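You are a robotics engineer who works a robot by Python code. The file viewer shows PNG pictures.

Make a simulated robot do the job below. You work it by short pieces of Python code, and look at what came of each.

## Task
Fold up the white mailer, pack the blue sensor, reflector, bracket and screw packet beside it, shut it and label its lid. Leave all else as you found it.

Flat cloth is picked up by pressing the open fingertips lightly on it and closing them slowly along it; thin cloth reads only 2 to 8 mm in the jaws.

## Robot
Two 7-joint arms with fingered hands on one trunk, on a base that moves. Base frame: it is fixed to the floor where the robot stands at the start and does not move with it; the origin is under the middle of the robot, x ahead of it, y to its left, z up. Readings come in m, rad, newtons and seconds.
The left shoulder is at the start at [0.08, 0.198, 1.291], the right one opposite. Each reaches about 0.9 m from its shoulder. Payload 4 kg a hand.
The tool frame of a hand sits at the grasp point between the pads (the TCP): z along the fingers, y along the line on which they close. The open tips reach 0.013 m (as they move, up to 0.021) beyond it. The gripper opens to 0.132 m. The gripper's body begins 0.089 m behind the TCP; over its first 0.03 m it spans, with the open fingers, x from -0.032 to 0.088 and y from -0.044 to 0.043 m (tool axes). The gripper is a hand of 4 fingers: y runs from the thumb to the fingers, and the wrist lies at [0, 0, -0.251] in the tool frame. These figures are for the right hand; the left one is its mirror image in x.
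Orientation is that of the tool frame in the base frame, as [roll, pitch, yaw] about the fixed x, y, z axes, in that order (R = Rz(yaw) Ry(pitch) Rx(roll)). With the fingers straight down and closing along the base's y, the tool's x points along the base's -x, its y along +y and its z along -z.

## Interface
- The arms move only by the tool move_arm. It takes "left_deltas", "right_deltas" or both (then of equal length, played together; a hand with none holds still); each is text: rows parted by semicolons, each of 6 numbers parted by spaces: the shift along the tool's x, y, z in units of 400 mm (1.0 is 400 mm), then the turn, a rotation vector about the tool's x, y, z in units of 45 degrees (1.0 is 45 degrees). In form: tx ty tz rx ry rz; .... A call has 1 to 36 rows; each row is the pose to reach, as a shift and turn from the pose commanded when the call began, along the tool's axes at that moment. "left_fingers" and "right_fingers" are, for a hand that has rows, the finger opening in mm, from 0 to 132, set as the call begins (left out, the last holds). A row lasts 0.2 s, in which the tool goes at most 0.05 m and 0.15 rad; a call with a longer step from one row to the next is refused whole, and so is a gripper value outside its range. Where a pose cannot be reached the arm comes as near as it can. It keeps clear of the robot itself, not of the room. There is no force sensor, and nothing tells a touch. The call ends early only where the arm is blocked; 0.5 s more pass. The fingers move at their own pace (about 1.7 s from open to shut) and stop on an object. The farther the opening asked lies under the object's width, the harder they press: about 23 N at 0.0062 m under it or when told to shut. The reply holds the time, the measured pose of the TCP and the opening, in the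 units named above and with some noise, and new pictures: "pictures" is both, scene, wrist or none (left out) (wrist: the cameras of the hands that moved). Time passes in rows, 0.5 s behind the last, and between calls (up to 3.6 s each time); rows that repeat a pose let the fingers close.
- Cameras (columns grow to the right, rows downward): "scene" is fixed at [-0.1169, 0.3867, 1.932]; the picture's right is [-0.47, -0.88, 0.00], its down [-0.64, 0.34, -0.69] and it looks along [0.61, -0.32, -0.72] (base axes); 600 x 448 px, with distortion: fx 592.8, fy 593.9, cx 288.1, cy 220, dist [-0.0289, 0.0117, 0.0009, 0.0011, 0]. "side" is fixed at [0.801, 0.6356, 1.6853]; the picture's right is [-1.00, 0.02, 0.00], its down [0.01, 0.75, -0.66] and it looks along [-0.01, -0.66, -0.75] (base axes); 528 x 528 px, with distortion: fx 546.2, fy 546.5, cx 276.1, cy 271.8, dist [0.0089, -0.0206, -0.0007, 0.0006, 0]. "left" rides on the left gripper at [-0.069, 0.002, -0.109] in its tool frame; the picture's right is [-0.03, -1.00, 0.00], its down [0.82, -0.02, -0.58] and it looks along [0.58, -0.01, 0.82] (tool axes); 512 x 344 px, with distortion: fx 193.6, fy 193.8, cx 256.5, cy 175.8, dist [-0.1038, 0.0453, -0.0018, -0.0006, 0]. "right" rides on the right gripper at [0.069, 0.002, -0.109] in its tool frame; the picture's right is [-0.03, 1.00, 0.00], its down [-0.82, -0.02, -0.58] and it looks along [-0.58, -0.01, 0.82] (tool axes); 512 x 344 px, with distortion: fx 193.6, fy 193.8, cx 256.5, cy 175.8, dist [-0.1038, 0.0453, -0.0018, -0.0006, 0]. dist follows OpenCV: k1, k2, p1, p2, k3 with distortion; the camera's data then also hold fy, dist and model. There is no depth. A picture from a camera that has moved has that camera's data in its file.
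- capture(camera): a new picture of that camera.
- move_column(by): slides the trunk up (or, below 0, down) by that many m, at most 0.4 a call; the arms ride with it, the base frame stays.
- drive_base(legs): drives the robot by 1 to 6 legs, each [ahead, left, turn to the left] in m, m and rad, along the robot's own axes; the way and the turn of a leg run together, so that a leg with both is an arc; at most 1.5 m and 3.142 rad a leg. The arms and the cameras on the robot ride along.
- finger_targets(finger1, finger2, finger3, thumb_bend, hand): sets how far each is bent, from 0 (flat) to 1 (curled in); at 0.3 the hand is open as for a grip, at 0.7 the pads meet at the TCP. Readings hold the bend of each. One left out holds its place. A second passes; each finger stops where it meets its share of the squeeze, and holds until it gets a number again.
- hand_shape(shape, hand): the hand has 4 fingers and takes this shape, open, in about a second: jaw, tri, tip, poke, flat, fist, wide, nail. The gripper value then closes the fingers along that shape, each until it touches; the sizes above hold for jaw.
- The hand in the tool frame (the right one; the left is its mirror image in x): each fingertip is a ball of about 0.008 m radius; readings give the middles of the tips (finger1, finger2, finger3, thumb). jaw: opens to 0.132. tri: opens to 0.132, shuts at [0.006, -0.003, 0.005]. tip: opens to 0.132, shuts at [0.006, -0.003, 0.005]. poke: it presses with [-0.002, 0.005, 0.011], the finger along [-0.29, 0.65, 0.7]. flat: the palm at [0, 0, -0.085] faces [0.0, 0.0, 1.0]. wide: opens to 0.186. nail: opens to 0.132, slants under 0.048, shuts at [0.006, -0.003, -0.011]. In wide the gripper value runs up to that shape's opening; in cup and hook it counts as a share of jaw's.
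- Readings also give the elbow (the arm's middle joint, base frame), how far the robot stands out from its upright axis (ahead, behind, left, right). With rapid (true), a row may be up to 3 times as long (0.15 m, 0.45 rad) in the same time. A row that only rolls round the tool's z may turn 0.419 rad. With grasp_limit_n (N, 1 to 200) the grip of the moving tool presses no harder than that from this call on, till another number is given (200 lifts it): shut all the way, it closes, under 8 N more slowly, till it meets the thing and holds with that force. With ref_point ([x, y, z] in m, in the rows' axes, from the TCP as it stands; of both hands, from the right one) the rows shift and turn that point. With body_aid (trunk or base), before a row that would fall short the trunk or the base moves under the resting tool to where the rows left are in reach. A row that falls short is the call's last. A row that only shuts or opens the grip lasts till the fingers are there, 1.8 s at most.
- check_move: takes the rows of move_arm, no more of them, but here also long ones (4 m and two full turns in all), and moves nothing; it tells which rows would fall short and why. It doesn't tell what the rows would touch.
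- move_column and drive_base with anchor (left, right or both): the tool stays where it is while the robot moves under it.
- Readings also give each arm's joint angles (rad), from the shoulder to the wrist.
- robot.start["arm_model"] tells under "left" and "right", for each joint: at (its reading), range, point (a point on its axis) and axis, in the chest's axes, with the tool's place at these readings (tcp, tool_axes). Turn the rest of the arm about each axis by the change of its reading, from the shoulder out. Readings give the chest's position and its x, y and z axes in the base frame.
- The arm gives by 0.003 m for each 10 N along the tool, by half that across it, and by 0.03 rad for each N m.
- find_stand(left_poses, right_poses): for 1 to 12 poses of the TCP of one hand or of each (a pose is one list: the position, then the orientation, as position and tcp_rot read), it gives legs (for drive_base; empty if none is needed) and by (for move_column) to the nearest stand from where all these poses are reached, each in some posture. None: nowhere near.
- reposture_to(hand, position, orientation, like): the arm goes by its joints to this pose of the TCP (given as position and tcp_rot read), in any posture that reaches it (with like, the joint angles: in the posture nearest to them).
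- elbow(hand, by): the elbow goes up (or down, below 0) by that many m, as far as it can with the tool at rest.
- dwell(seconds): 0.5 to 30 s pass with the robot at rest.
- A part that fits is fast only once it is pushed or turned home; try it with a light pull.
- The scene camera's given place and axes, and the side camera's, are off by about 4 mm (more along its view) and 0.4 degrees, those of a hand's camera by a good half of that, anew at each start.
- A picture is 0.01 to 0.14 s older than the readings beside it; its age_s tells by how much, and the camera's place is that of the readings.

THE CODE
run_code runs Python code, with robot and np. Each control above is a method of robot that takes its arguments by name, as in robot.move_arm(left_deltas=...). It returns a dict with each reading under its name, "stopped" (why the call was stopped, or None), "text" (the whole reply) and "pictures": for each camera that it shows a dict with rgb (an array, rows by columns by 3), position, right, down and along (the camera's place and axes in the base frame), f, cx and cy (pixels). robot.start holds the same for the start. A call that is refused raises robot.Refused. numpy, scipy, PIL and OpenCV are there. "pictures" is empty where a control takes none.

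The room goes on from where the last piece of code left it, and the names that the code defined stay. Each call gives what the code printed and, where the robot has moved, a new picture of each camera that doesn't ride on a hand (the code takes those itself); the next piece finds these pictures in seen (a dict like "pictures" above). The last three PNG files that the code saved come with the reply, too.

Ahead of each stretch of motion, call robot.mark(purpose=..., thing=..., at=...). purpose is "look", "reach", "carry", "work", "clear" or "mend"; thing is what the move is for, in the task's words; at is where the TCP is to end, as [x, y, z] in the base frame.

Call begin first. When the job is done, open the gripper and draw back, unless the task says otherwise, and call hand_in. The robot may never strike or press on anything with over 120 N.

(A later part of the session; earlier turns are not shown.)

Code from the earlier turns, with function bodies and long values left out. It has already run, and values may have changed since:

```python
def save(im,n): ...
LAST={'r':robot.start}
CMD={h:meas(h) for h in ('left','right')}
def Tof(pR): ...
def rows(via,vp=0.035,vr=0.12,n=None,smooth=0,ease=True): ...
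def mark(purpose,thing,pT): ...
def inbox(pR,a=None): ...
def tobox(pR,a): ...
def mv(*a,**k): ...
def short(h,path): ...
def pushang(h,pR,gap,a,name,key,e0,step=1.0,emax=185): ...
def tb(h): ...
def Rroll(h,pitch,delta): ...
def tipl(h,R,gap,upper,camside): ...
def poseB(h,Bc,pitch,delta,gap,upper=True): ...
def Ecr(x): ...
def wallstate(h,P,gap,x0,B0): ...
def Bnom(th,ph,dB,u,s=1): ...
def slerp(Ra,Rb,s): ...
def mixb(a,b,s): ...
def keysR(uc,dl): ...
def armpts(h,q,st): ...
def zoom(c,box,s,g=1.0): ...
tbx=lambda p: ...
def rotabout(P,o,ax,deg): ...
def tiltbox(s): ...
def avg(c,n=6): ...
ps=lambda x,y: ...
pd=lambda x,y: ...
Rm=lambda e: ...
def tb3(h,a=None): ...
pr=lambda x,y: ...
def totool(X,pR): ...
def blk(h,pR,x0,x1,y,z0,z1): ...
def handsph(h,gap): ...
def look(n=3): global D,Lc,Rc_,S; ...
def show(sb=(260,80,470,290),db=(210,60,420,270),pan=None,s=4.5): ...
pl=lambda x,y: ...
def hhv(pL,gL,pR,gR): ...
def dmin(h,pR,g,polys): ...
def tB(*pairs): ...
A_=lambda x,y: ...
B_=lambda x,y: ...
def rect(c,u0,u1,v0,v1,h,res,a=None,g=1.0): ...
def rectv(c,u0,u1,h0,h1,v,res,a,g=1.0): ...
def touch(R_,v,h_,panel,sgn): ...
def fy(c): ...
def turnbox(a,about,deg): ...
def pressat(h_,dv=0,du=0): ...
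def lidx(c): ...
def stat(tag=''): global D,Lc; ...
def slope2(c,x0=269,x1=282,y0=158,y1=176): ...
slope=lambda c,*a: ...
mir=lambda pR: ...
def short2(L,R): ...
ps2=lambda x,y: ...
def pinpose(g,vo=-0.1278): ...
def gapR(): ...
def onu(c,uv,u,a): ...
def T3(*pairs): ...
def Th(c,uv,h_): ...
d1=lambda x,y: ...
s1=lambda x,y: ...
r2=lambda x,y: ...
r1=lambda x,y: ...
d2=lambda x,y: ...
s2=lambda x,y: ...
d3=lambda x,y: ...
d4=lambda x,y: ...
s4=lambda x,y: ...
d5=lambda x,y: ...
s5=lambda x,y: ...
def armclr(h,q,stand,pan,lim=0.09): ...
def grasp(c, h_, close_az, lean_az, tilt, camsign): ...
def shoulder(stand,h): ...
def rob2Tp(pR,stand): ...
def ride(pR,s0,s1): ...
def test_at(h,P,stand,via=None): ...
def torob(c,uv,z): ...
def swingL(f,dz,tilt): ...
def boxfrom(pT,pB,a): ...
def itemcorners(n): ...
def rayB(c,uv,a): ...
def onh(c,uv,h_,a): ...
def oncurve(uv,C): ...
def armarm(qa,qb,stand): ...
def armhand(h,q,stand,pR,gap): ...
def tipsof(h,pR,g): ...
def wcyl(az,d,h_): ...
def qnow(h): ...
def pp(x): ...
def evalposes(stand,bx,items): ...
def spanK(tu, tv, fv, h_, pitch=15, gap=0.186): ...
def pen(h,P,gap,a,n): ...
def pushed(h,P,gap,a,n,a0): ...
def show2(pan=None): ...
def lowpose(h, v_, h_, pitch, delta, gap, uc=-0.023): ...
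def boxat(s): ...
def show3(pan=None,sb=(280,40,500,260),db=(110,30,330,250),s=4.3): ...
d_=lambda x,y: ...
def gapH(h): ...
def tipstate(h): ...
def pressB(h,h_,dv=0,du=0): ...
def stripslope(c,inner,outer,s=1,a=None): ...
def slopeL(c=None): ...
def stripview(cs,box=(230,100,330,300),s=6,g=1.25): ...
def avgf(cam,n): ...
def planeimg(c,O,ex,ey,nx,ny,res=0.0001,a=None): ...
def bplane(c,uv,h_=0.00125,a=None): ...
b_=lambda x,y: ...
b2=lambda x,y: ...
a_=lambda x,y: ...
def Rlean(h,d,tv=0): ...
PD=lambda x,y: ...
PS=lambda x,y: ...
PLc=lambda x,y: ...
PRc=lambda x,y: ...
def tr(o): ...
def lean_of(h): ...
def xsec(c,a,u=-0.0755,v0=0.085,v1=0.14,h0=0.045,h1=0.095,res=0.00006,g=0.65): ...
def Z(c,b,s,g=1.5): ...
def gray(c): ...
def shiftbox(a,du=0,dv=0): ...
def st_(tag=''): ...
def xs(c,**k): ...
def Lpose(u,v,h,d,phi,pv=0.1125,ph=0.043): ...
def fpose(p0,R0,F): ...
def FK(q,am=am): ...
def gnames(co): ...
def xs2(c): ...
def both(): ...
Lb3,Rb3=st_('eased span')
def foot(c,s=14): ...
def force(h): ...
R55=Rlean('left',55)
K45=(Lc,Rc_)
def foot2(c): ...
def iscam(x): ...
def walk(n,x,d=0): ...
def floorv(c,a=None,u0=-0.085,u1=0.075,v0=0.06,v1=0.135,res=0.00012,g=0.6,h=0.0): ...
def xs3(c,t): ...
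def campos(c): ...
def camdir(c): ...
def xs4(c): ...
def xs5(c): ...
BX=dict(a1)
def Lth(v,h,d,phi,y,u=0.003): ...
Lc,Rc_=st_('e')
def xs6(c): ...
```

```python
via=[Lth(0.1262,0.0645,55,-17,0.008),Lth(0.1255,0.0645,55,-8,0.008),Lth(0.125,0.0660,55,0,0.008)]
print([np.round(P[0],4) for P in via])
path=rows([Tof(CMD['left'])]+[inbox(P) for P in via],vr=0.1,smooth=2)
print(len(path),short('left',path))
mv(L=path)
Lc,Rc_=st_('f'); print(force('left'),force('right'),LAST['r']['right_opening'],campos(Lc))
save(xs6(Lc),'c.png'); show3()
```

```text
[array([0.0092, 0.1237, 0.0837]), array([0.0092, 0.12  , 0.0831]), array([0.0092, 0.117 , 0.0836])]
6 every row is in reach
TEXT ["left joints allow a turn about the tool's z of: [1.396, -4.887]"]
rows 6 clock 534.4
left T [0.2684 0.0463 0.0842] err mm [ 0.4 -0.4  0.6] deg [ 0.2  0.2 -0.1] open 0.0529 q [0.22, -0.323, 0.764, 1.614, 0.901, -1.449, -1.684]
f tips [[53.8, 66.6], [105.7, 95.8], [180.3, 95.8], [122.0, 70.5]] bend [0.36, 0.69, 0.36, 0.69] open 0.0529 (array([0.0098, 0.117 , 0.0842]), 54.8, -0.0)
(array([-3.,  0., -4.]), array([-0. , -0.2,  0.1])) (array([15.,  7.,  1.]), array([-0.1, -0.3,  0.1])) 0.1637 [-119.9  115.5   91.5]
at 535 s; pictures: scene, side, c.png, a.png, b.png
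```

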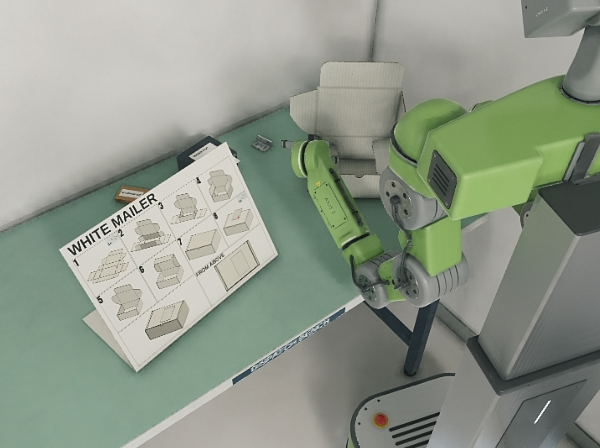

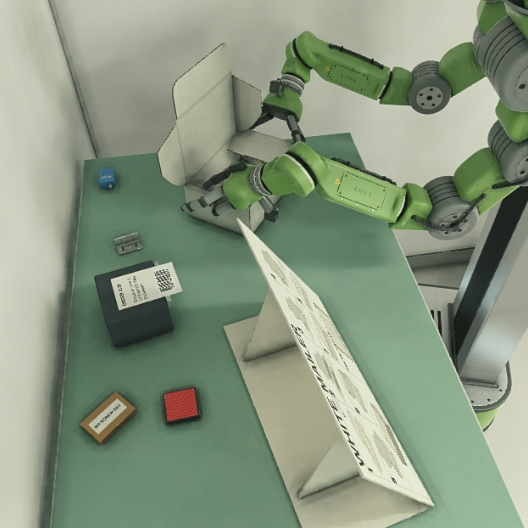

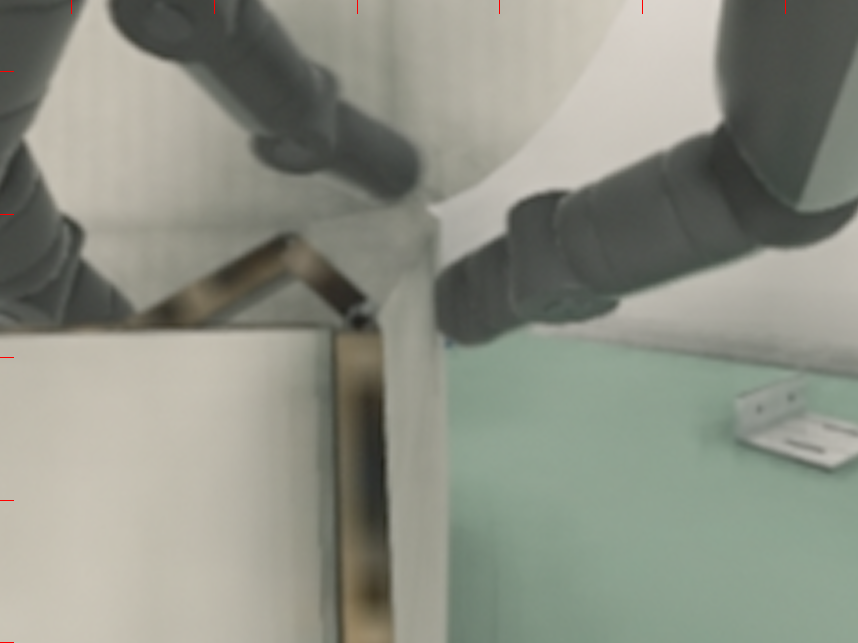

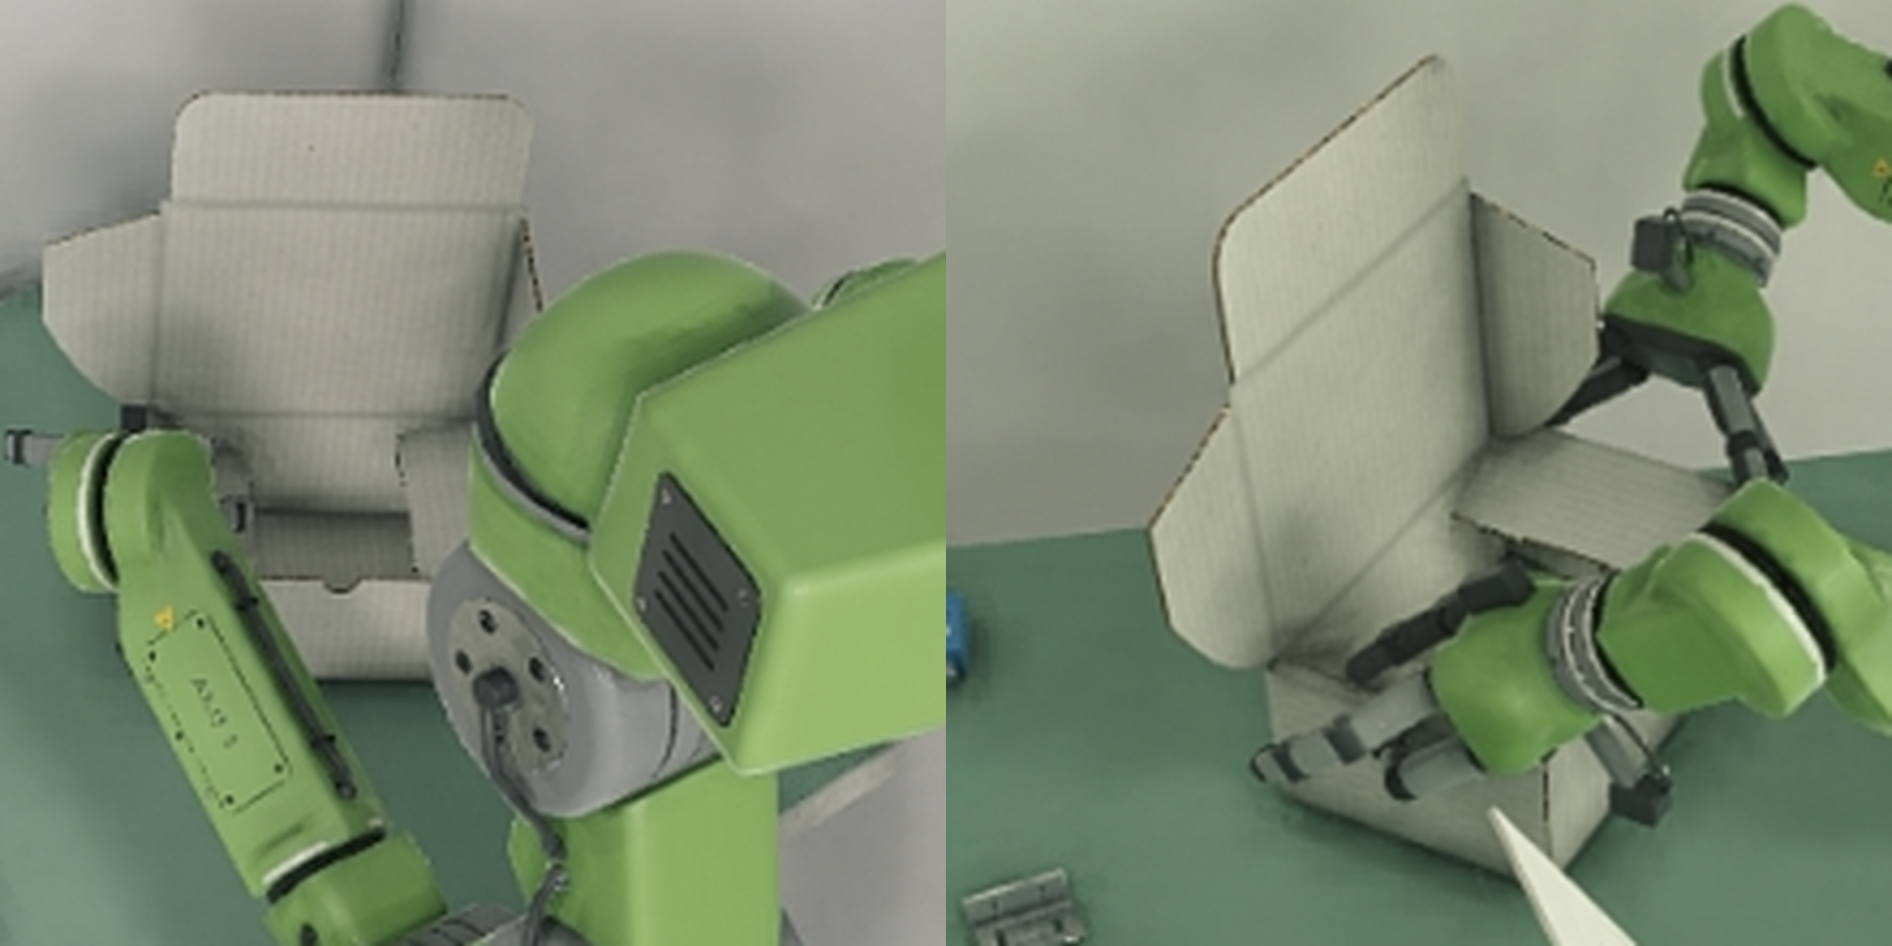

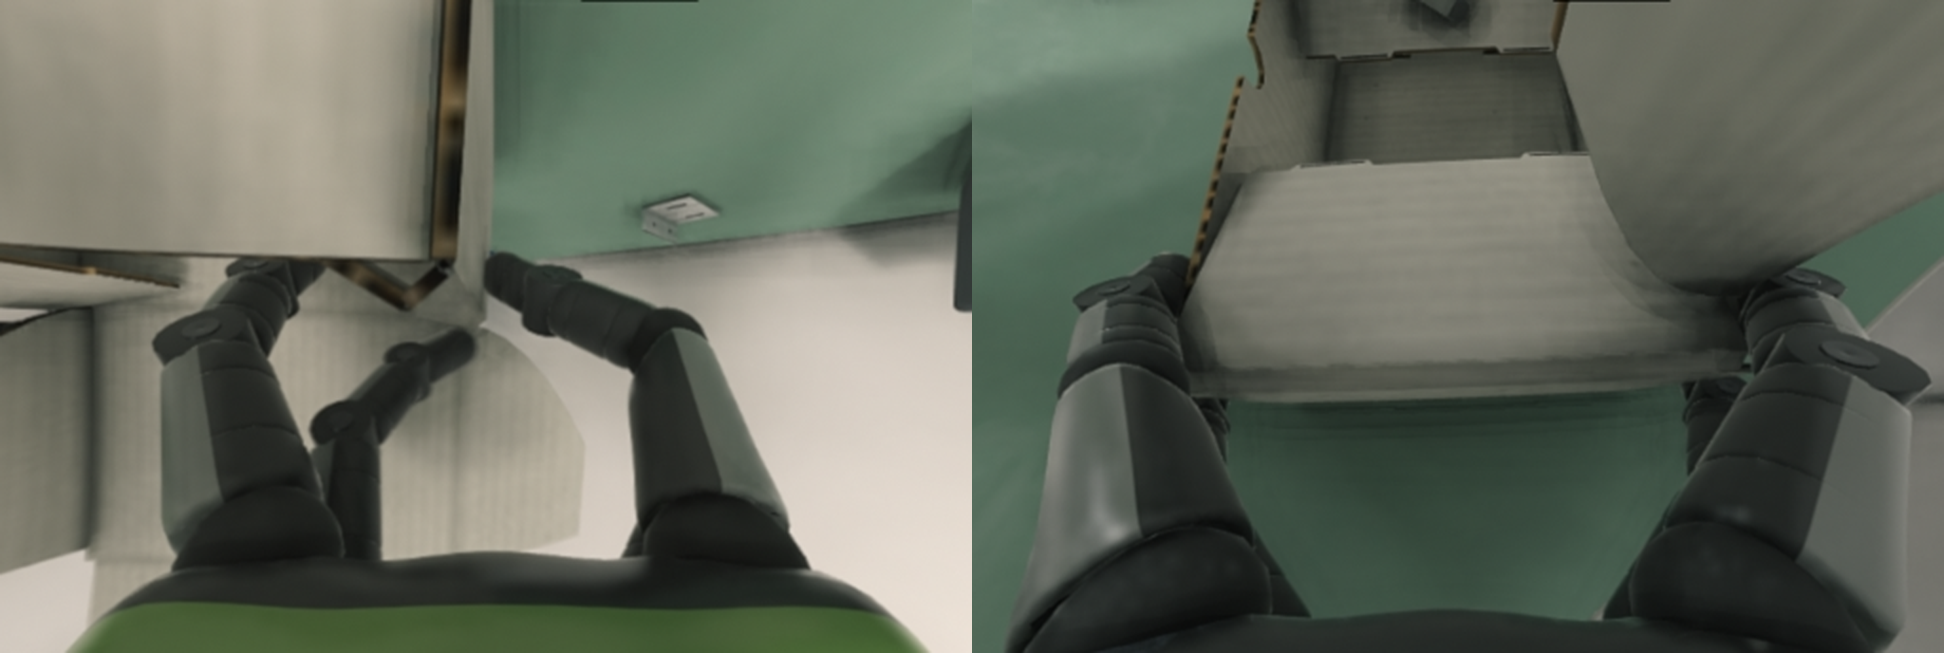

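```python
print(LAST['r']['left_fingertips'],LAST['r']['left_bend'])
def tipv(c): return Z(c,(195,140,305,205),16,1.3)[::-1]
save(np.hstack([Z(Lc,(200,130,300,210),9,1.3)[::-1],Z(Lb3,(200,130,300,210),9,1.3)[::-1]]),'a.png')
```

```text
[[-0.0176, 0.0632, 0.0056], [0.0175, 0.0113, 0.0047], [0.0178, -0.0633, 0.0051], [-0.0162, -0.005, 0.0008]] [0.36, 0.69, 0.36, 0.69]
at 535 s; pictures: a.png
```

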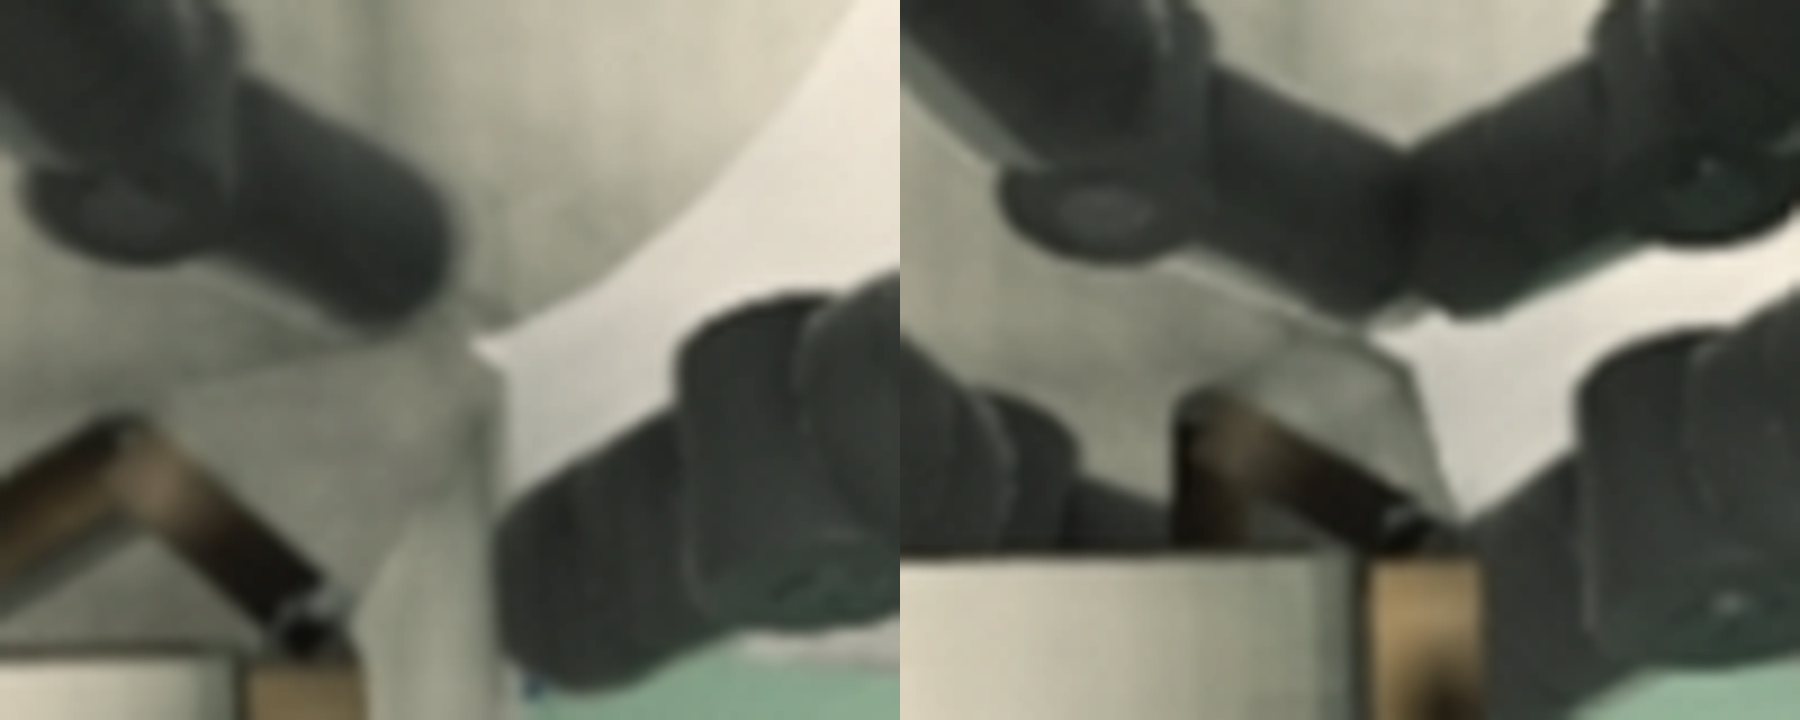

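```python
LAST['r']=robot.finger_targets(finger1=0.73,finger2=0.73,hand='left')
print(LAST['r']['left_fingertips'],LAST['r']['left_bend'])
LAST['r']=robot.dwell(seconds=1.0)
Lc,Rc_=st_('g'); print(LAST['r']['left_fingertips'],force('left'),force('right'),LAST['r']['right_opening'],campos(Lc))
def tipv(c): return Z(c,(200,130,300,210),9,1.3)[::-1]
save(np.hstack([tipv(Lc),xsec(Lc,BX,u=-0.072,v0=0.09,v1=0.135,h0=0.062,h1=0.098,res=0.00005)[:720]]),'a.png'); save(np.vstack([foot2(K45[1]),foot2(Rc_)]),'b.png')
```

```text
[[-0.0187, 0.0268, 0.004], [0.0187, 0.0021, 0.0013], [0.0178, -0.0633, 0.0051], [-0.0162, -0.0057, 0.0011]] [0.59, 0.73, 0.36, 0.69]
g tips [[89.1, 67.1], [113.6, 98.8], [179.0, 95.8], [121.4, 70.4]] bend [0.59, 0.73, 0.36, 0.69] open 0.0165 (array([0.0099, 0.1157, 0.0843]), 54.8, -0.2)
[[-0.0174, 0.0266, 0.0052], [0.0187, 0.0021, 0.0013], [0.0178, -0.0633, 0.0051], [-0.0162, -0.0057, 0.0011]] (array([-4.,  9., -5.]), array([ 0.1, -0.2,  0.2])) (array([13.,  6.,  1.]), array([-0. , -0.3,  0. ])) 0.1633 [-119.6  115.    92.2]
at 537 s; pictures: scene, side, a.png, b.png
```

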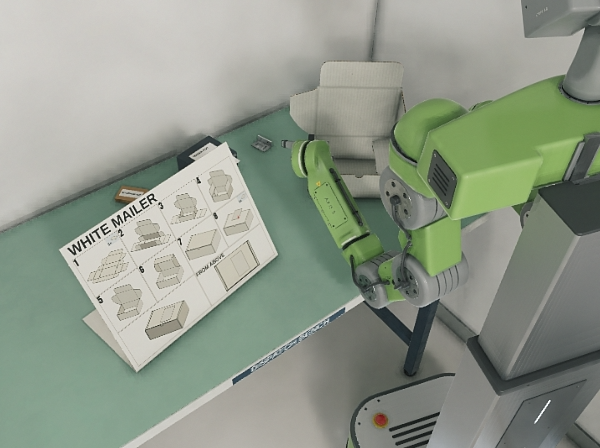

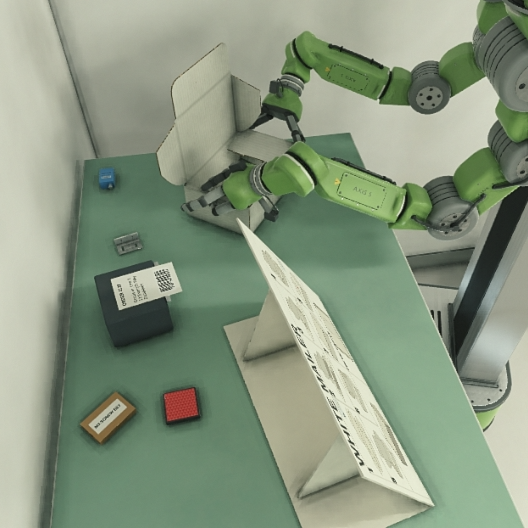

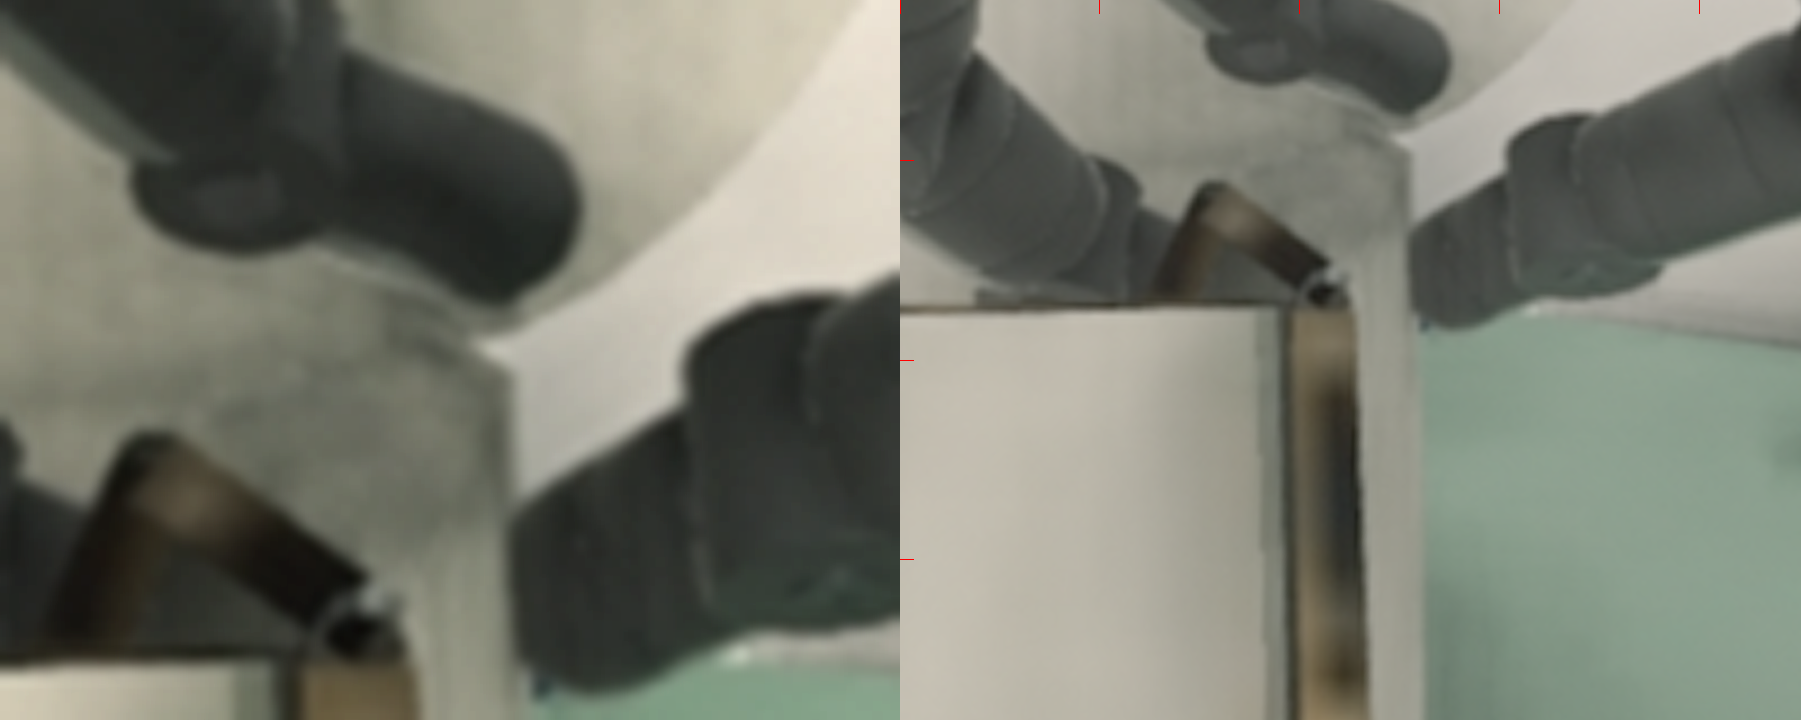

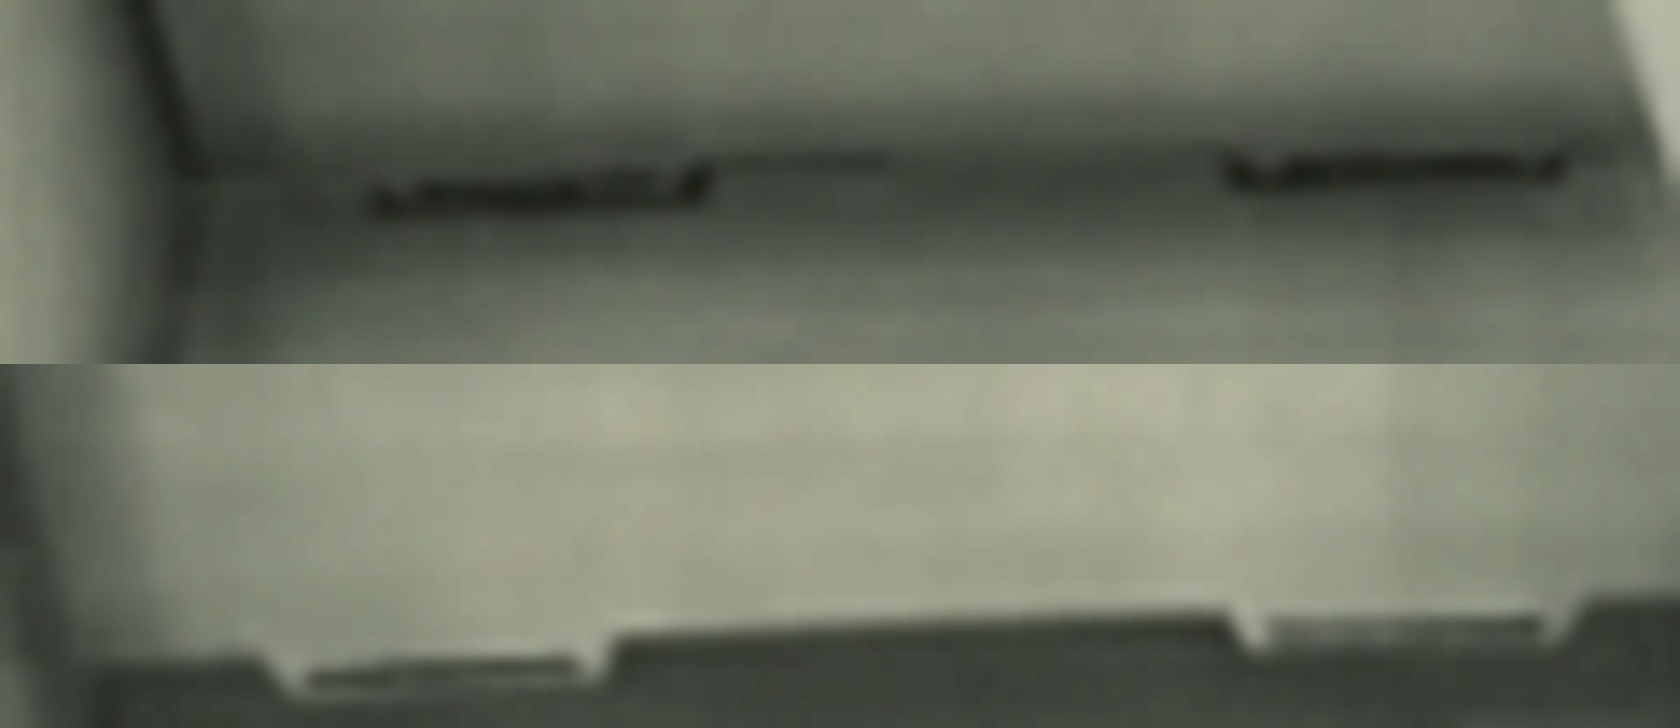

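```python
LAST['r']=robot.finger_targets(finger1=0.80,finger2=0.705,hand='left')
Lc,Rc_=st_('h'); print(LAST['r']['left_fingertips'],force('left'),force('right'),LAST['r']['right_opening'],campos(Lc))
def two():
    save(np.hstack([tipv(Lc),xsec(Lc,BX,u=-0.072,v0=0.09,v1=0.135,h0=0.062,h1=0.098,res=0.00005)[:720]]),'a.png'); save(np.vstack([foot2(K45[1]),foot2(Rc_)]),'b.png')
two()
```

```text
h tips [[91.2, 65.2], [108.3, 96.0], [179.1, 95.9], [120.1, 69.8]] bend [0.6, 0.7, 0.36, 0.69] open 0.015 (array([0.0097, 0.1158, 0.0844]), 54.8, -0.2)
[[-0.0185, 0.0246, 0.0071], [0.0179, 0.0075, 0.0052], [0.0178, -0.0633, 0.0051], [-0.0162, -0.0043, 0.0023]] (array([-3.,  8., -5.]), array([ 0.1, -0.2,  0.2])) (array([16.,  6.,  0.]), array([-0. , -0.3,  0.1])) 0.1636 [-119.8  115.1   92.2]
at 538 s; pictures: scene, side, a.png, b.png
```

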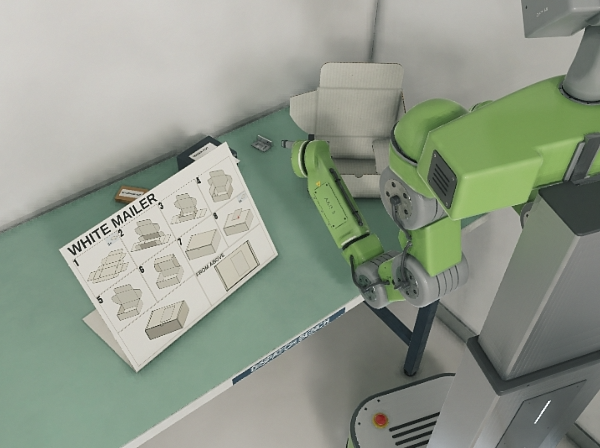

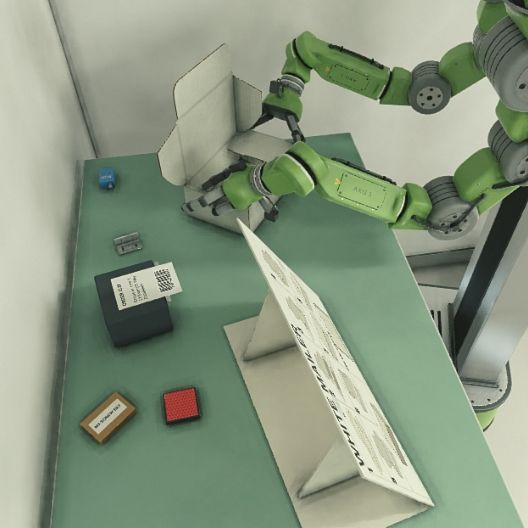

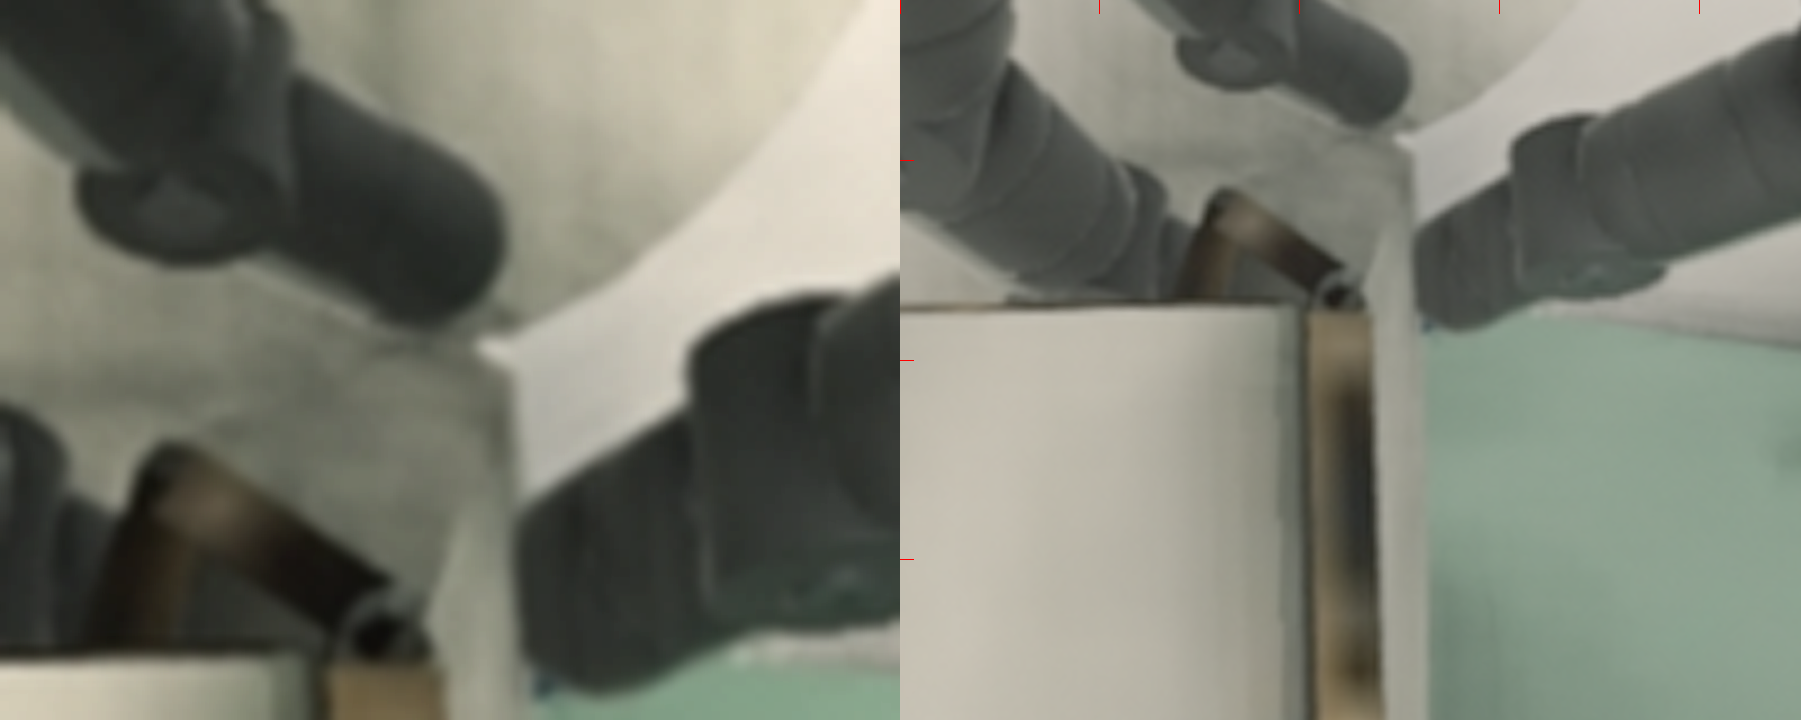

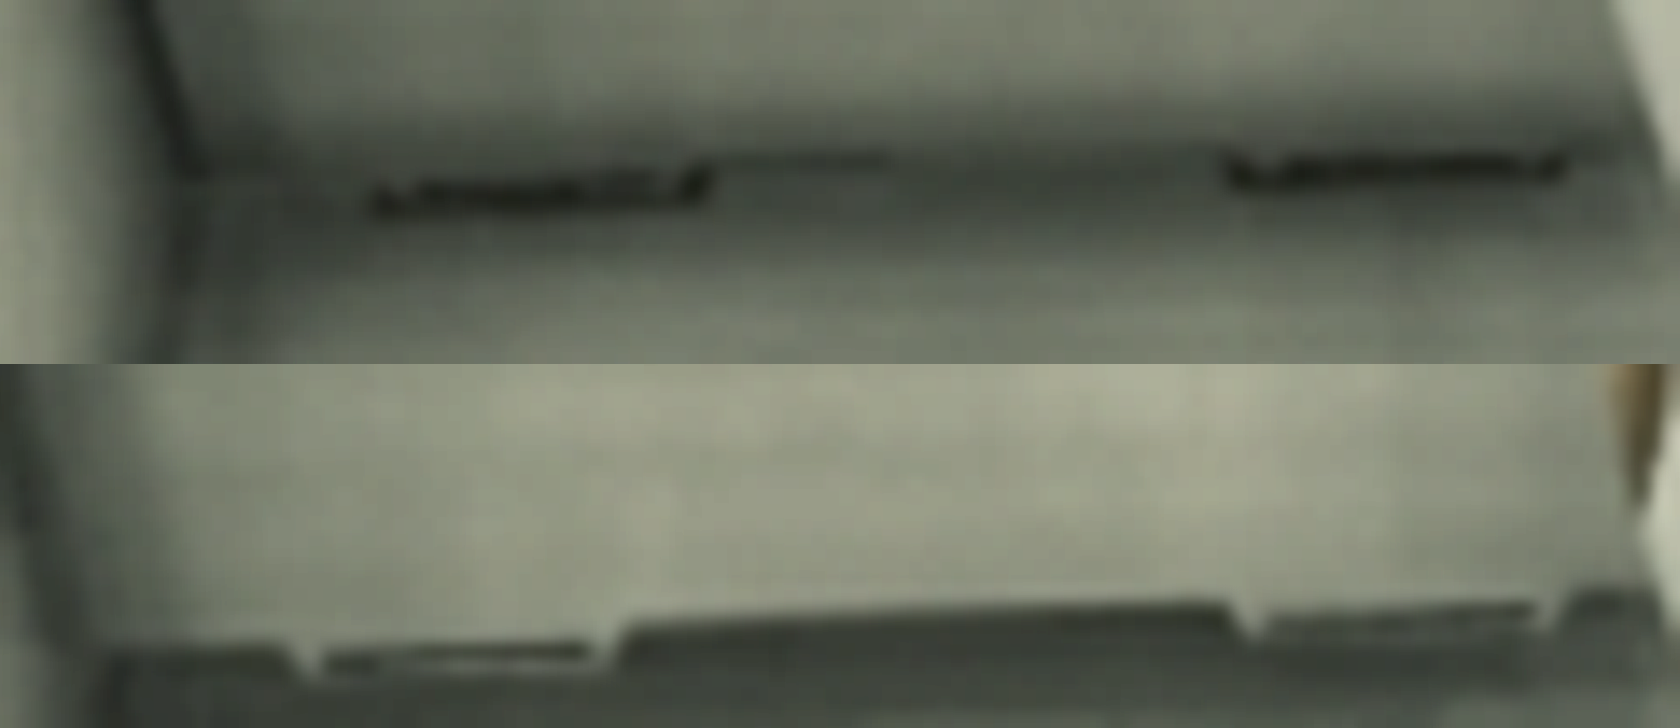

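```python
print(np.round(tobox(Tof(CMD['left']),BX)[0],4))
P=inbox((np.array([0.0100,0.1175,0.0725]),R55))
mv(L=rows([Tof(CMD['left']),P],n=3))
Lc,Rc_=st_('i'); print(LAST['r']['left_fingertips'],force('left'),force('right'),LAST['r']['right_opening'],campos(Lc))
two()
```

```text
[0.0092 0.117  0.0836]
TEXT ["left joints allow a turn about the tool's z of: [1.222, -4.887]"]
rows 3 clock 539.4
left T [0.2681 0.0448 0.0769] err mm [-0.9 -1.7  4.4] deg [-0.1 -0.3 -0.2] open 0.0133 q [0.22, -0.319, 0.745, 1.607, 0.897, -1.414, -1.712]
i tips [[93.9, 58.1], [106.9, 88.4], [178.9, 88.8], [121.2, 64.2]] bend [0.61, 0.7, 0.36, 0.69] open 0.0133 (array([0.0104, 0.1156, 0.0769]), 55.3, -0.0)
[[-0.0182, 0.0218, 0.0066], [0.0173, 0.0087, 0.0048], [0.0178, -0.0633, 0.0051], [-0.0145, -0.0055, 0.0014]] (array([ -9.,  12., -25.]), array([-0.1,  0.3,  0.2])) (array([18.,  7., -0.]), array([-0. , -0.3, -0. ])) 0.1643 [-118.7  115.5   84.1]
at 539 s; pictures: scene, side, a.png, b.png
```

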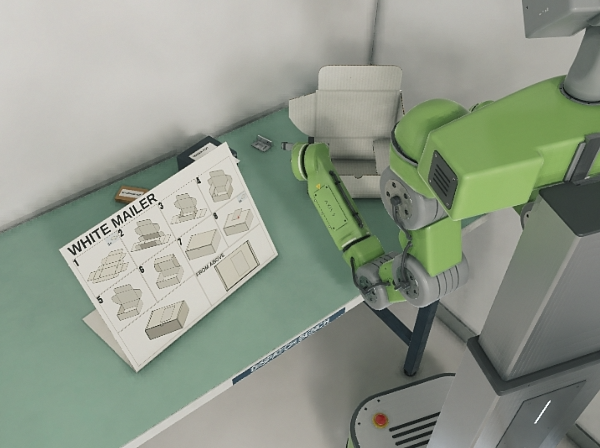

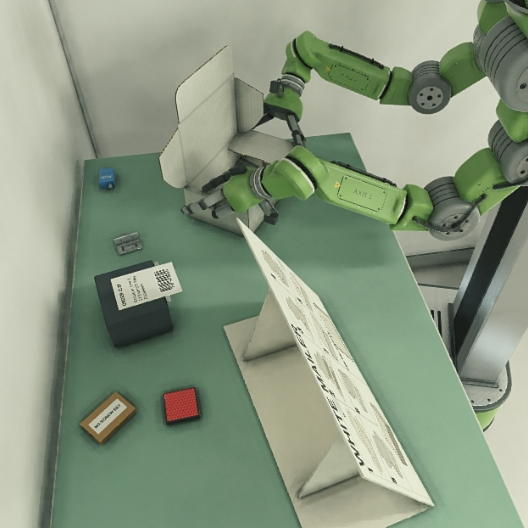

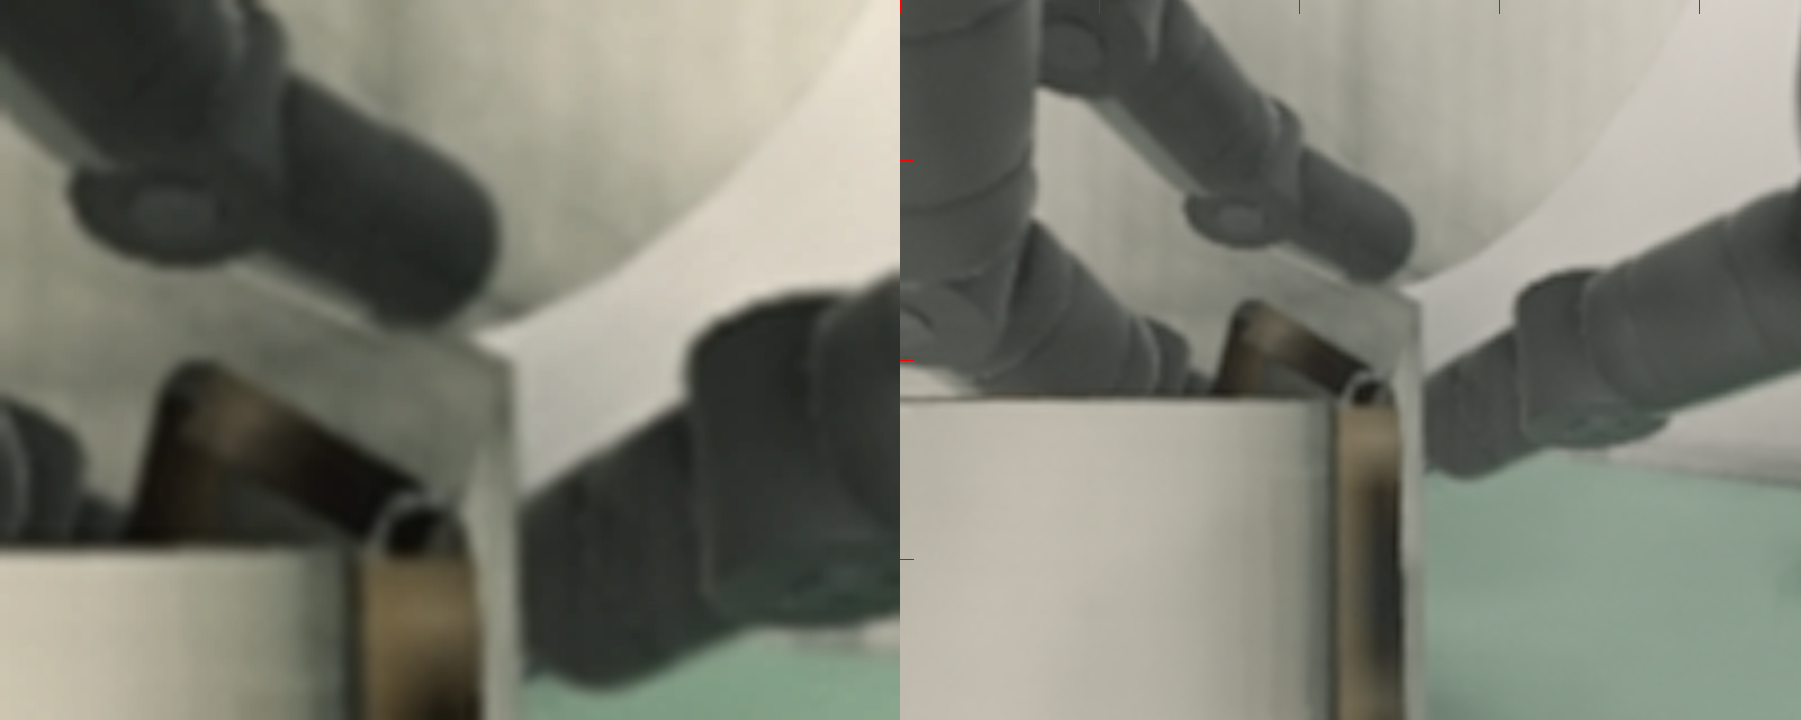

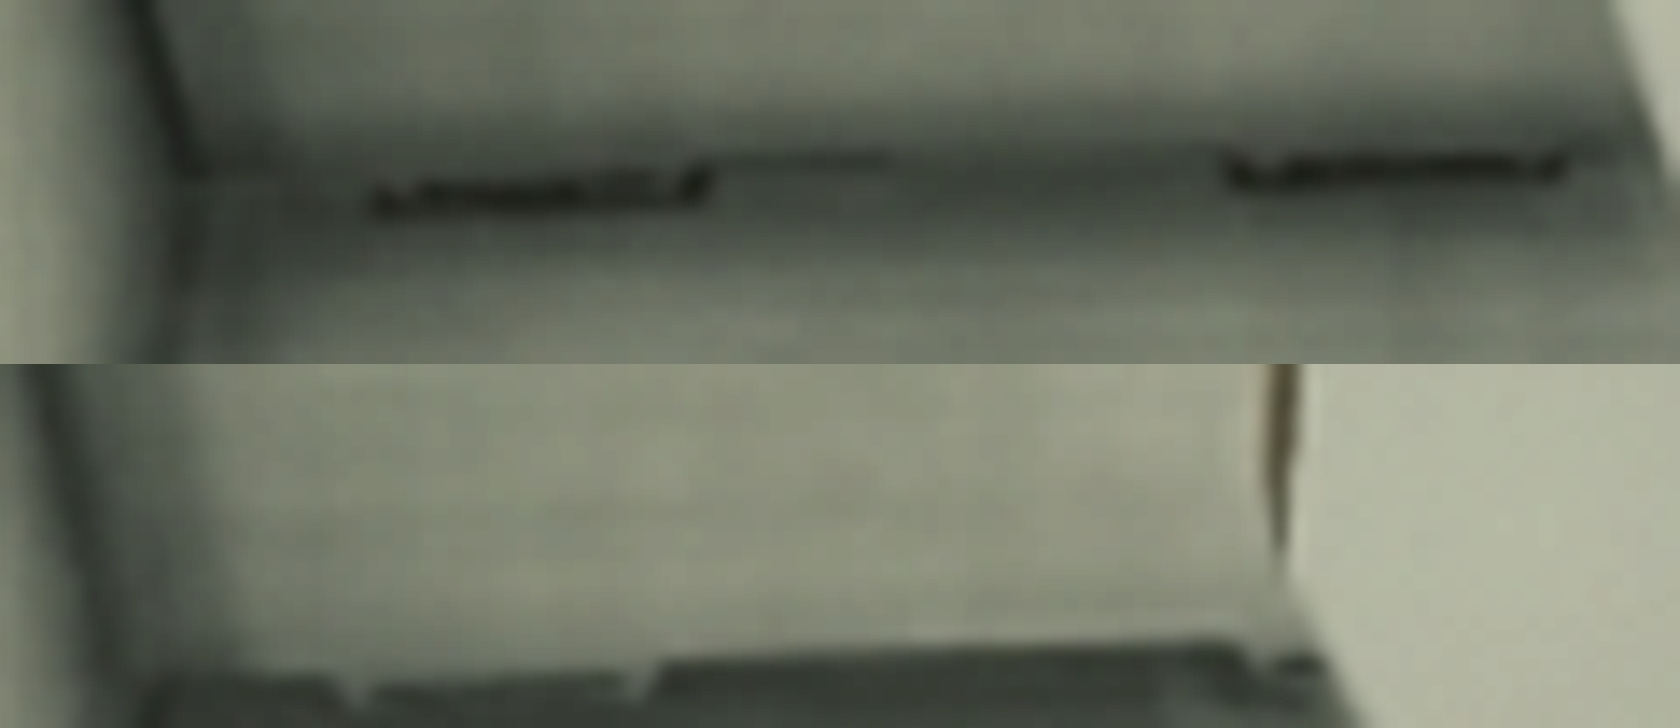

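```python
LAST['r']=robot.finger_targets(finger1=0.9,hand='left')
Lc,Rc_=st_('j'); print(LAST['r']['left_fingertips'],force('left'),campos(Lc))
two()
```

```text
j tips [[98.5, 58.4], [107.6, 88.1], [178.5, 88.5], [121.1, 63.5]] bend [0.64, 0.7, 0.36, 0.68] open 0.0087 (array([0.0105, 0.1152, 0.0765]), 55.4, -0.1)
[[-0.0176, 0.0168, 0.0062], [0.0179, 0.0076, 0.0054], [0.0178, -0.0633, 0.0051], [-0.0145, -0.0058, 0.0019]] (array([ -9.,  15., -23.]), array([-0.2,  0.4,  0.2])) [-118.6  115.3   83.7]
at 541 s; pictures: scene, side, a.png, b.png
```

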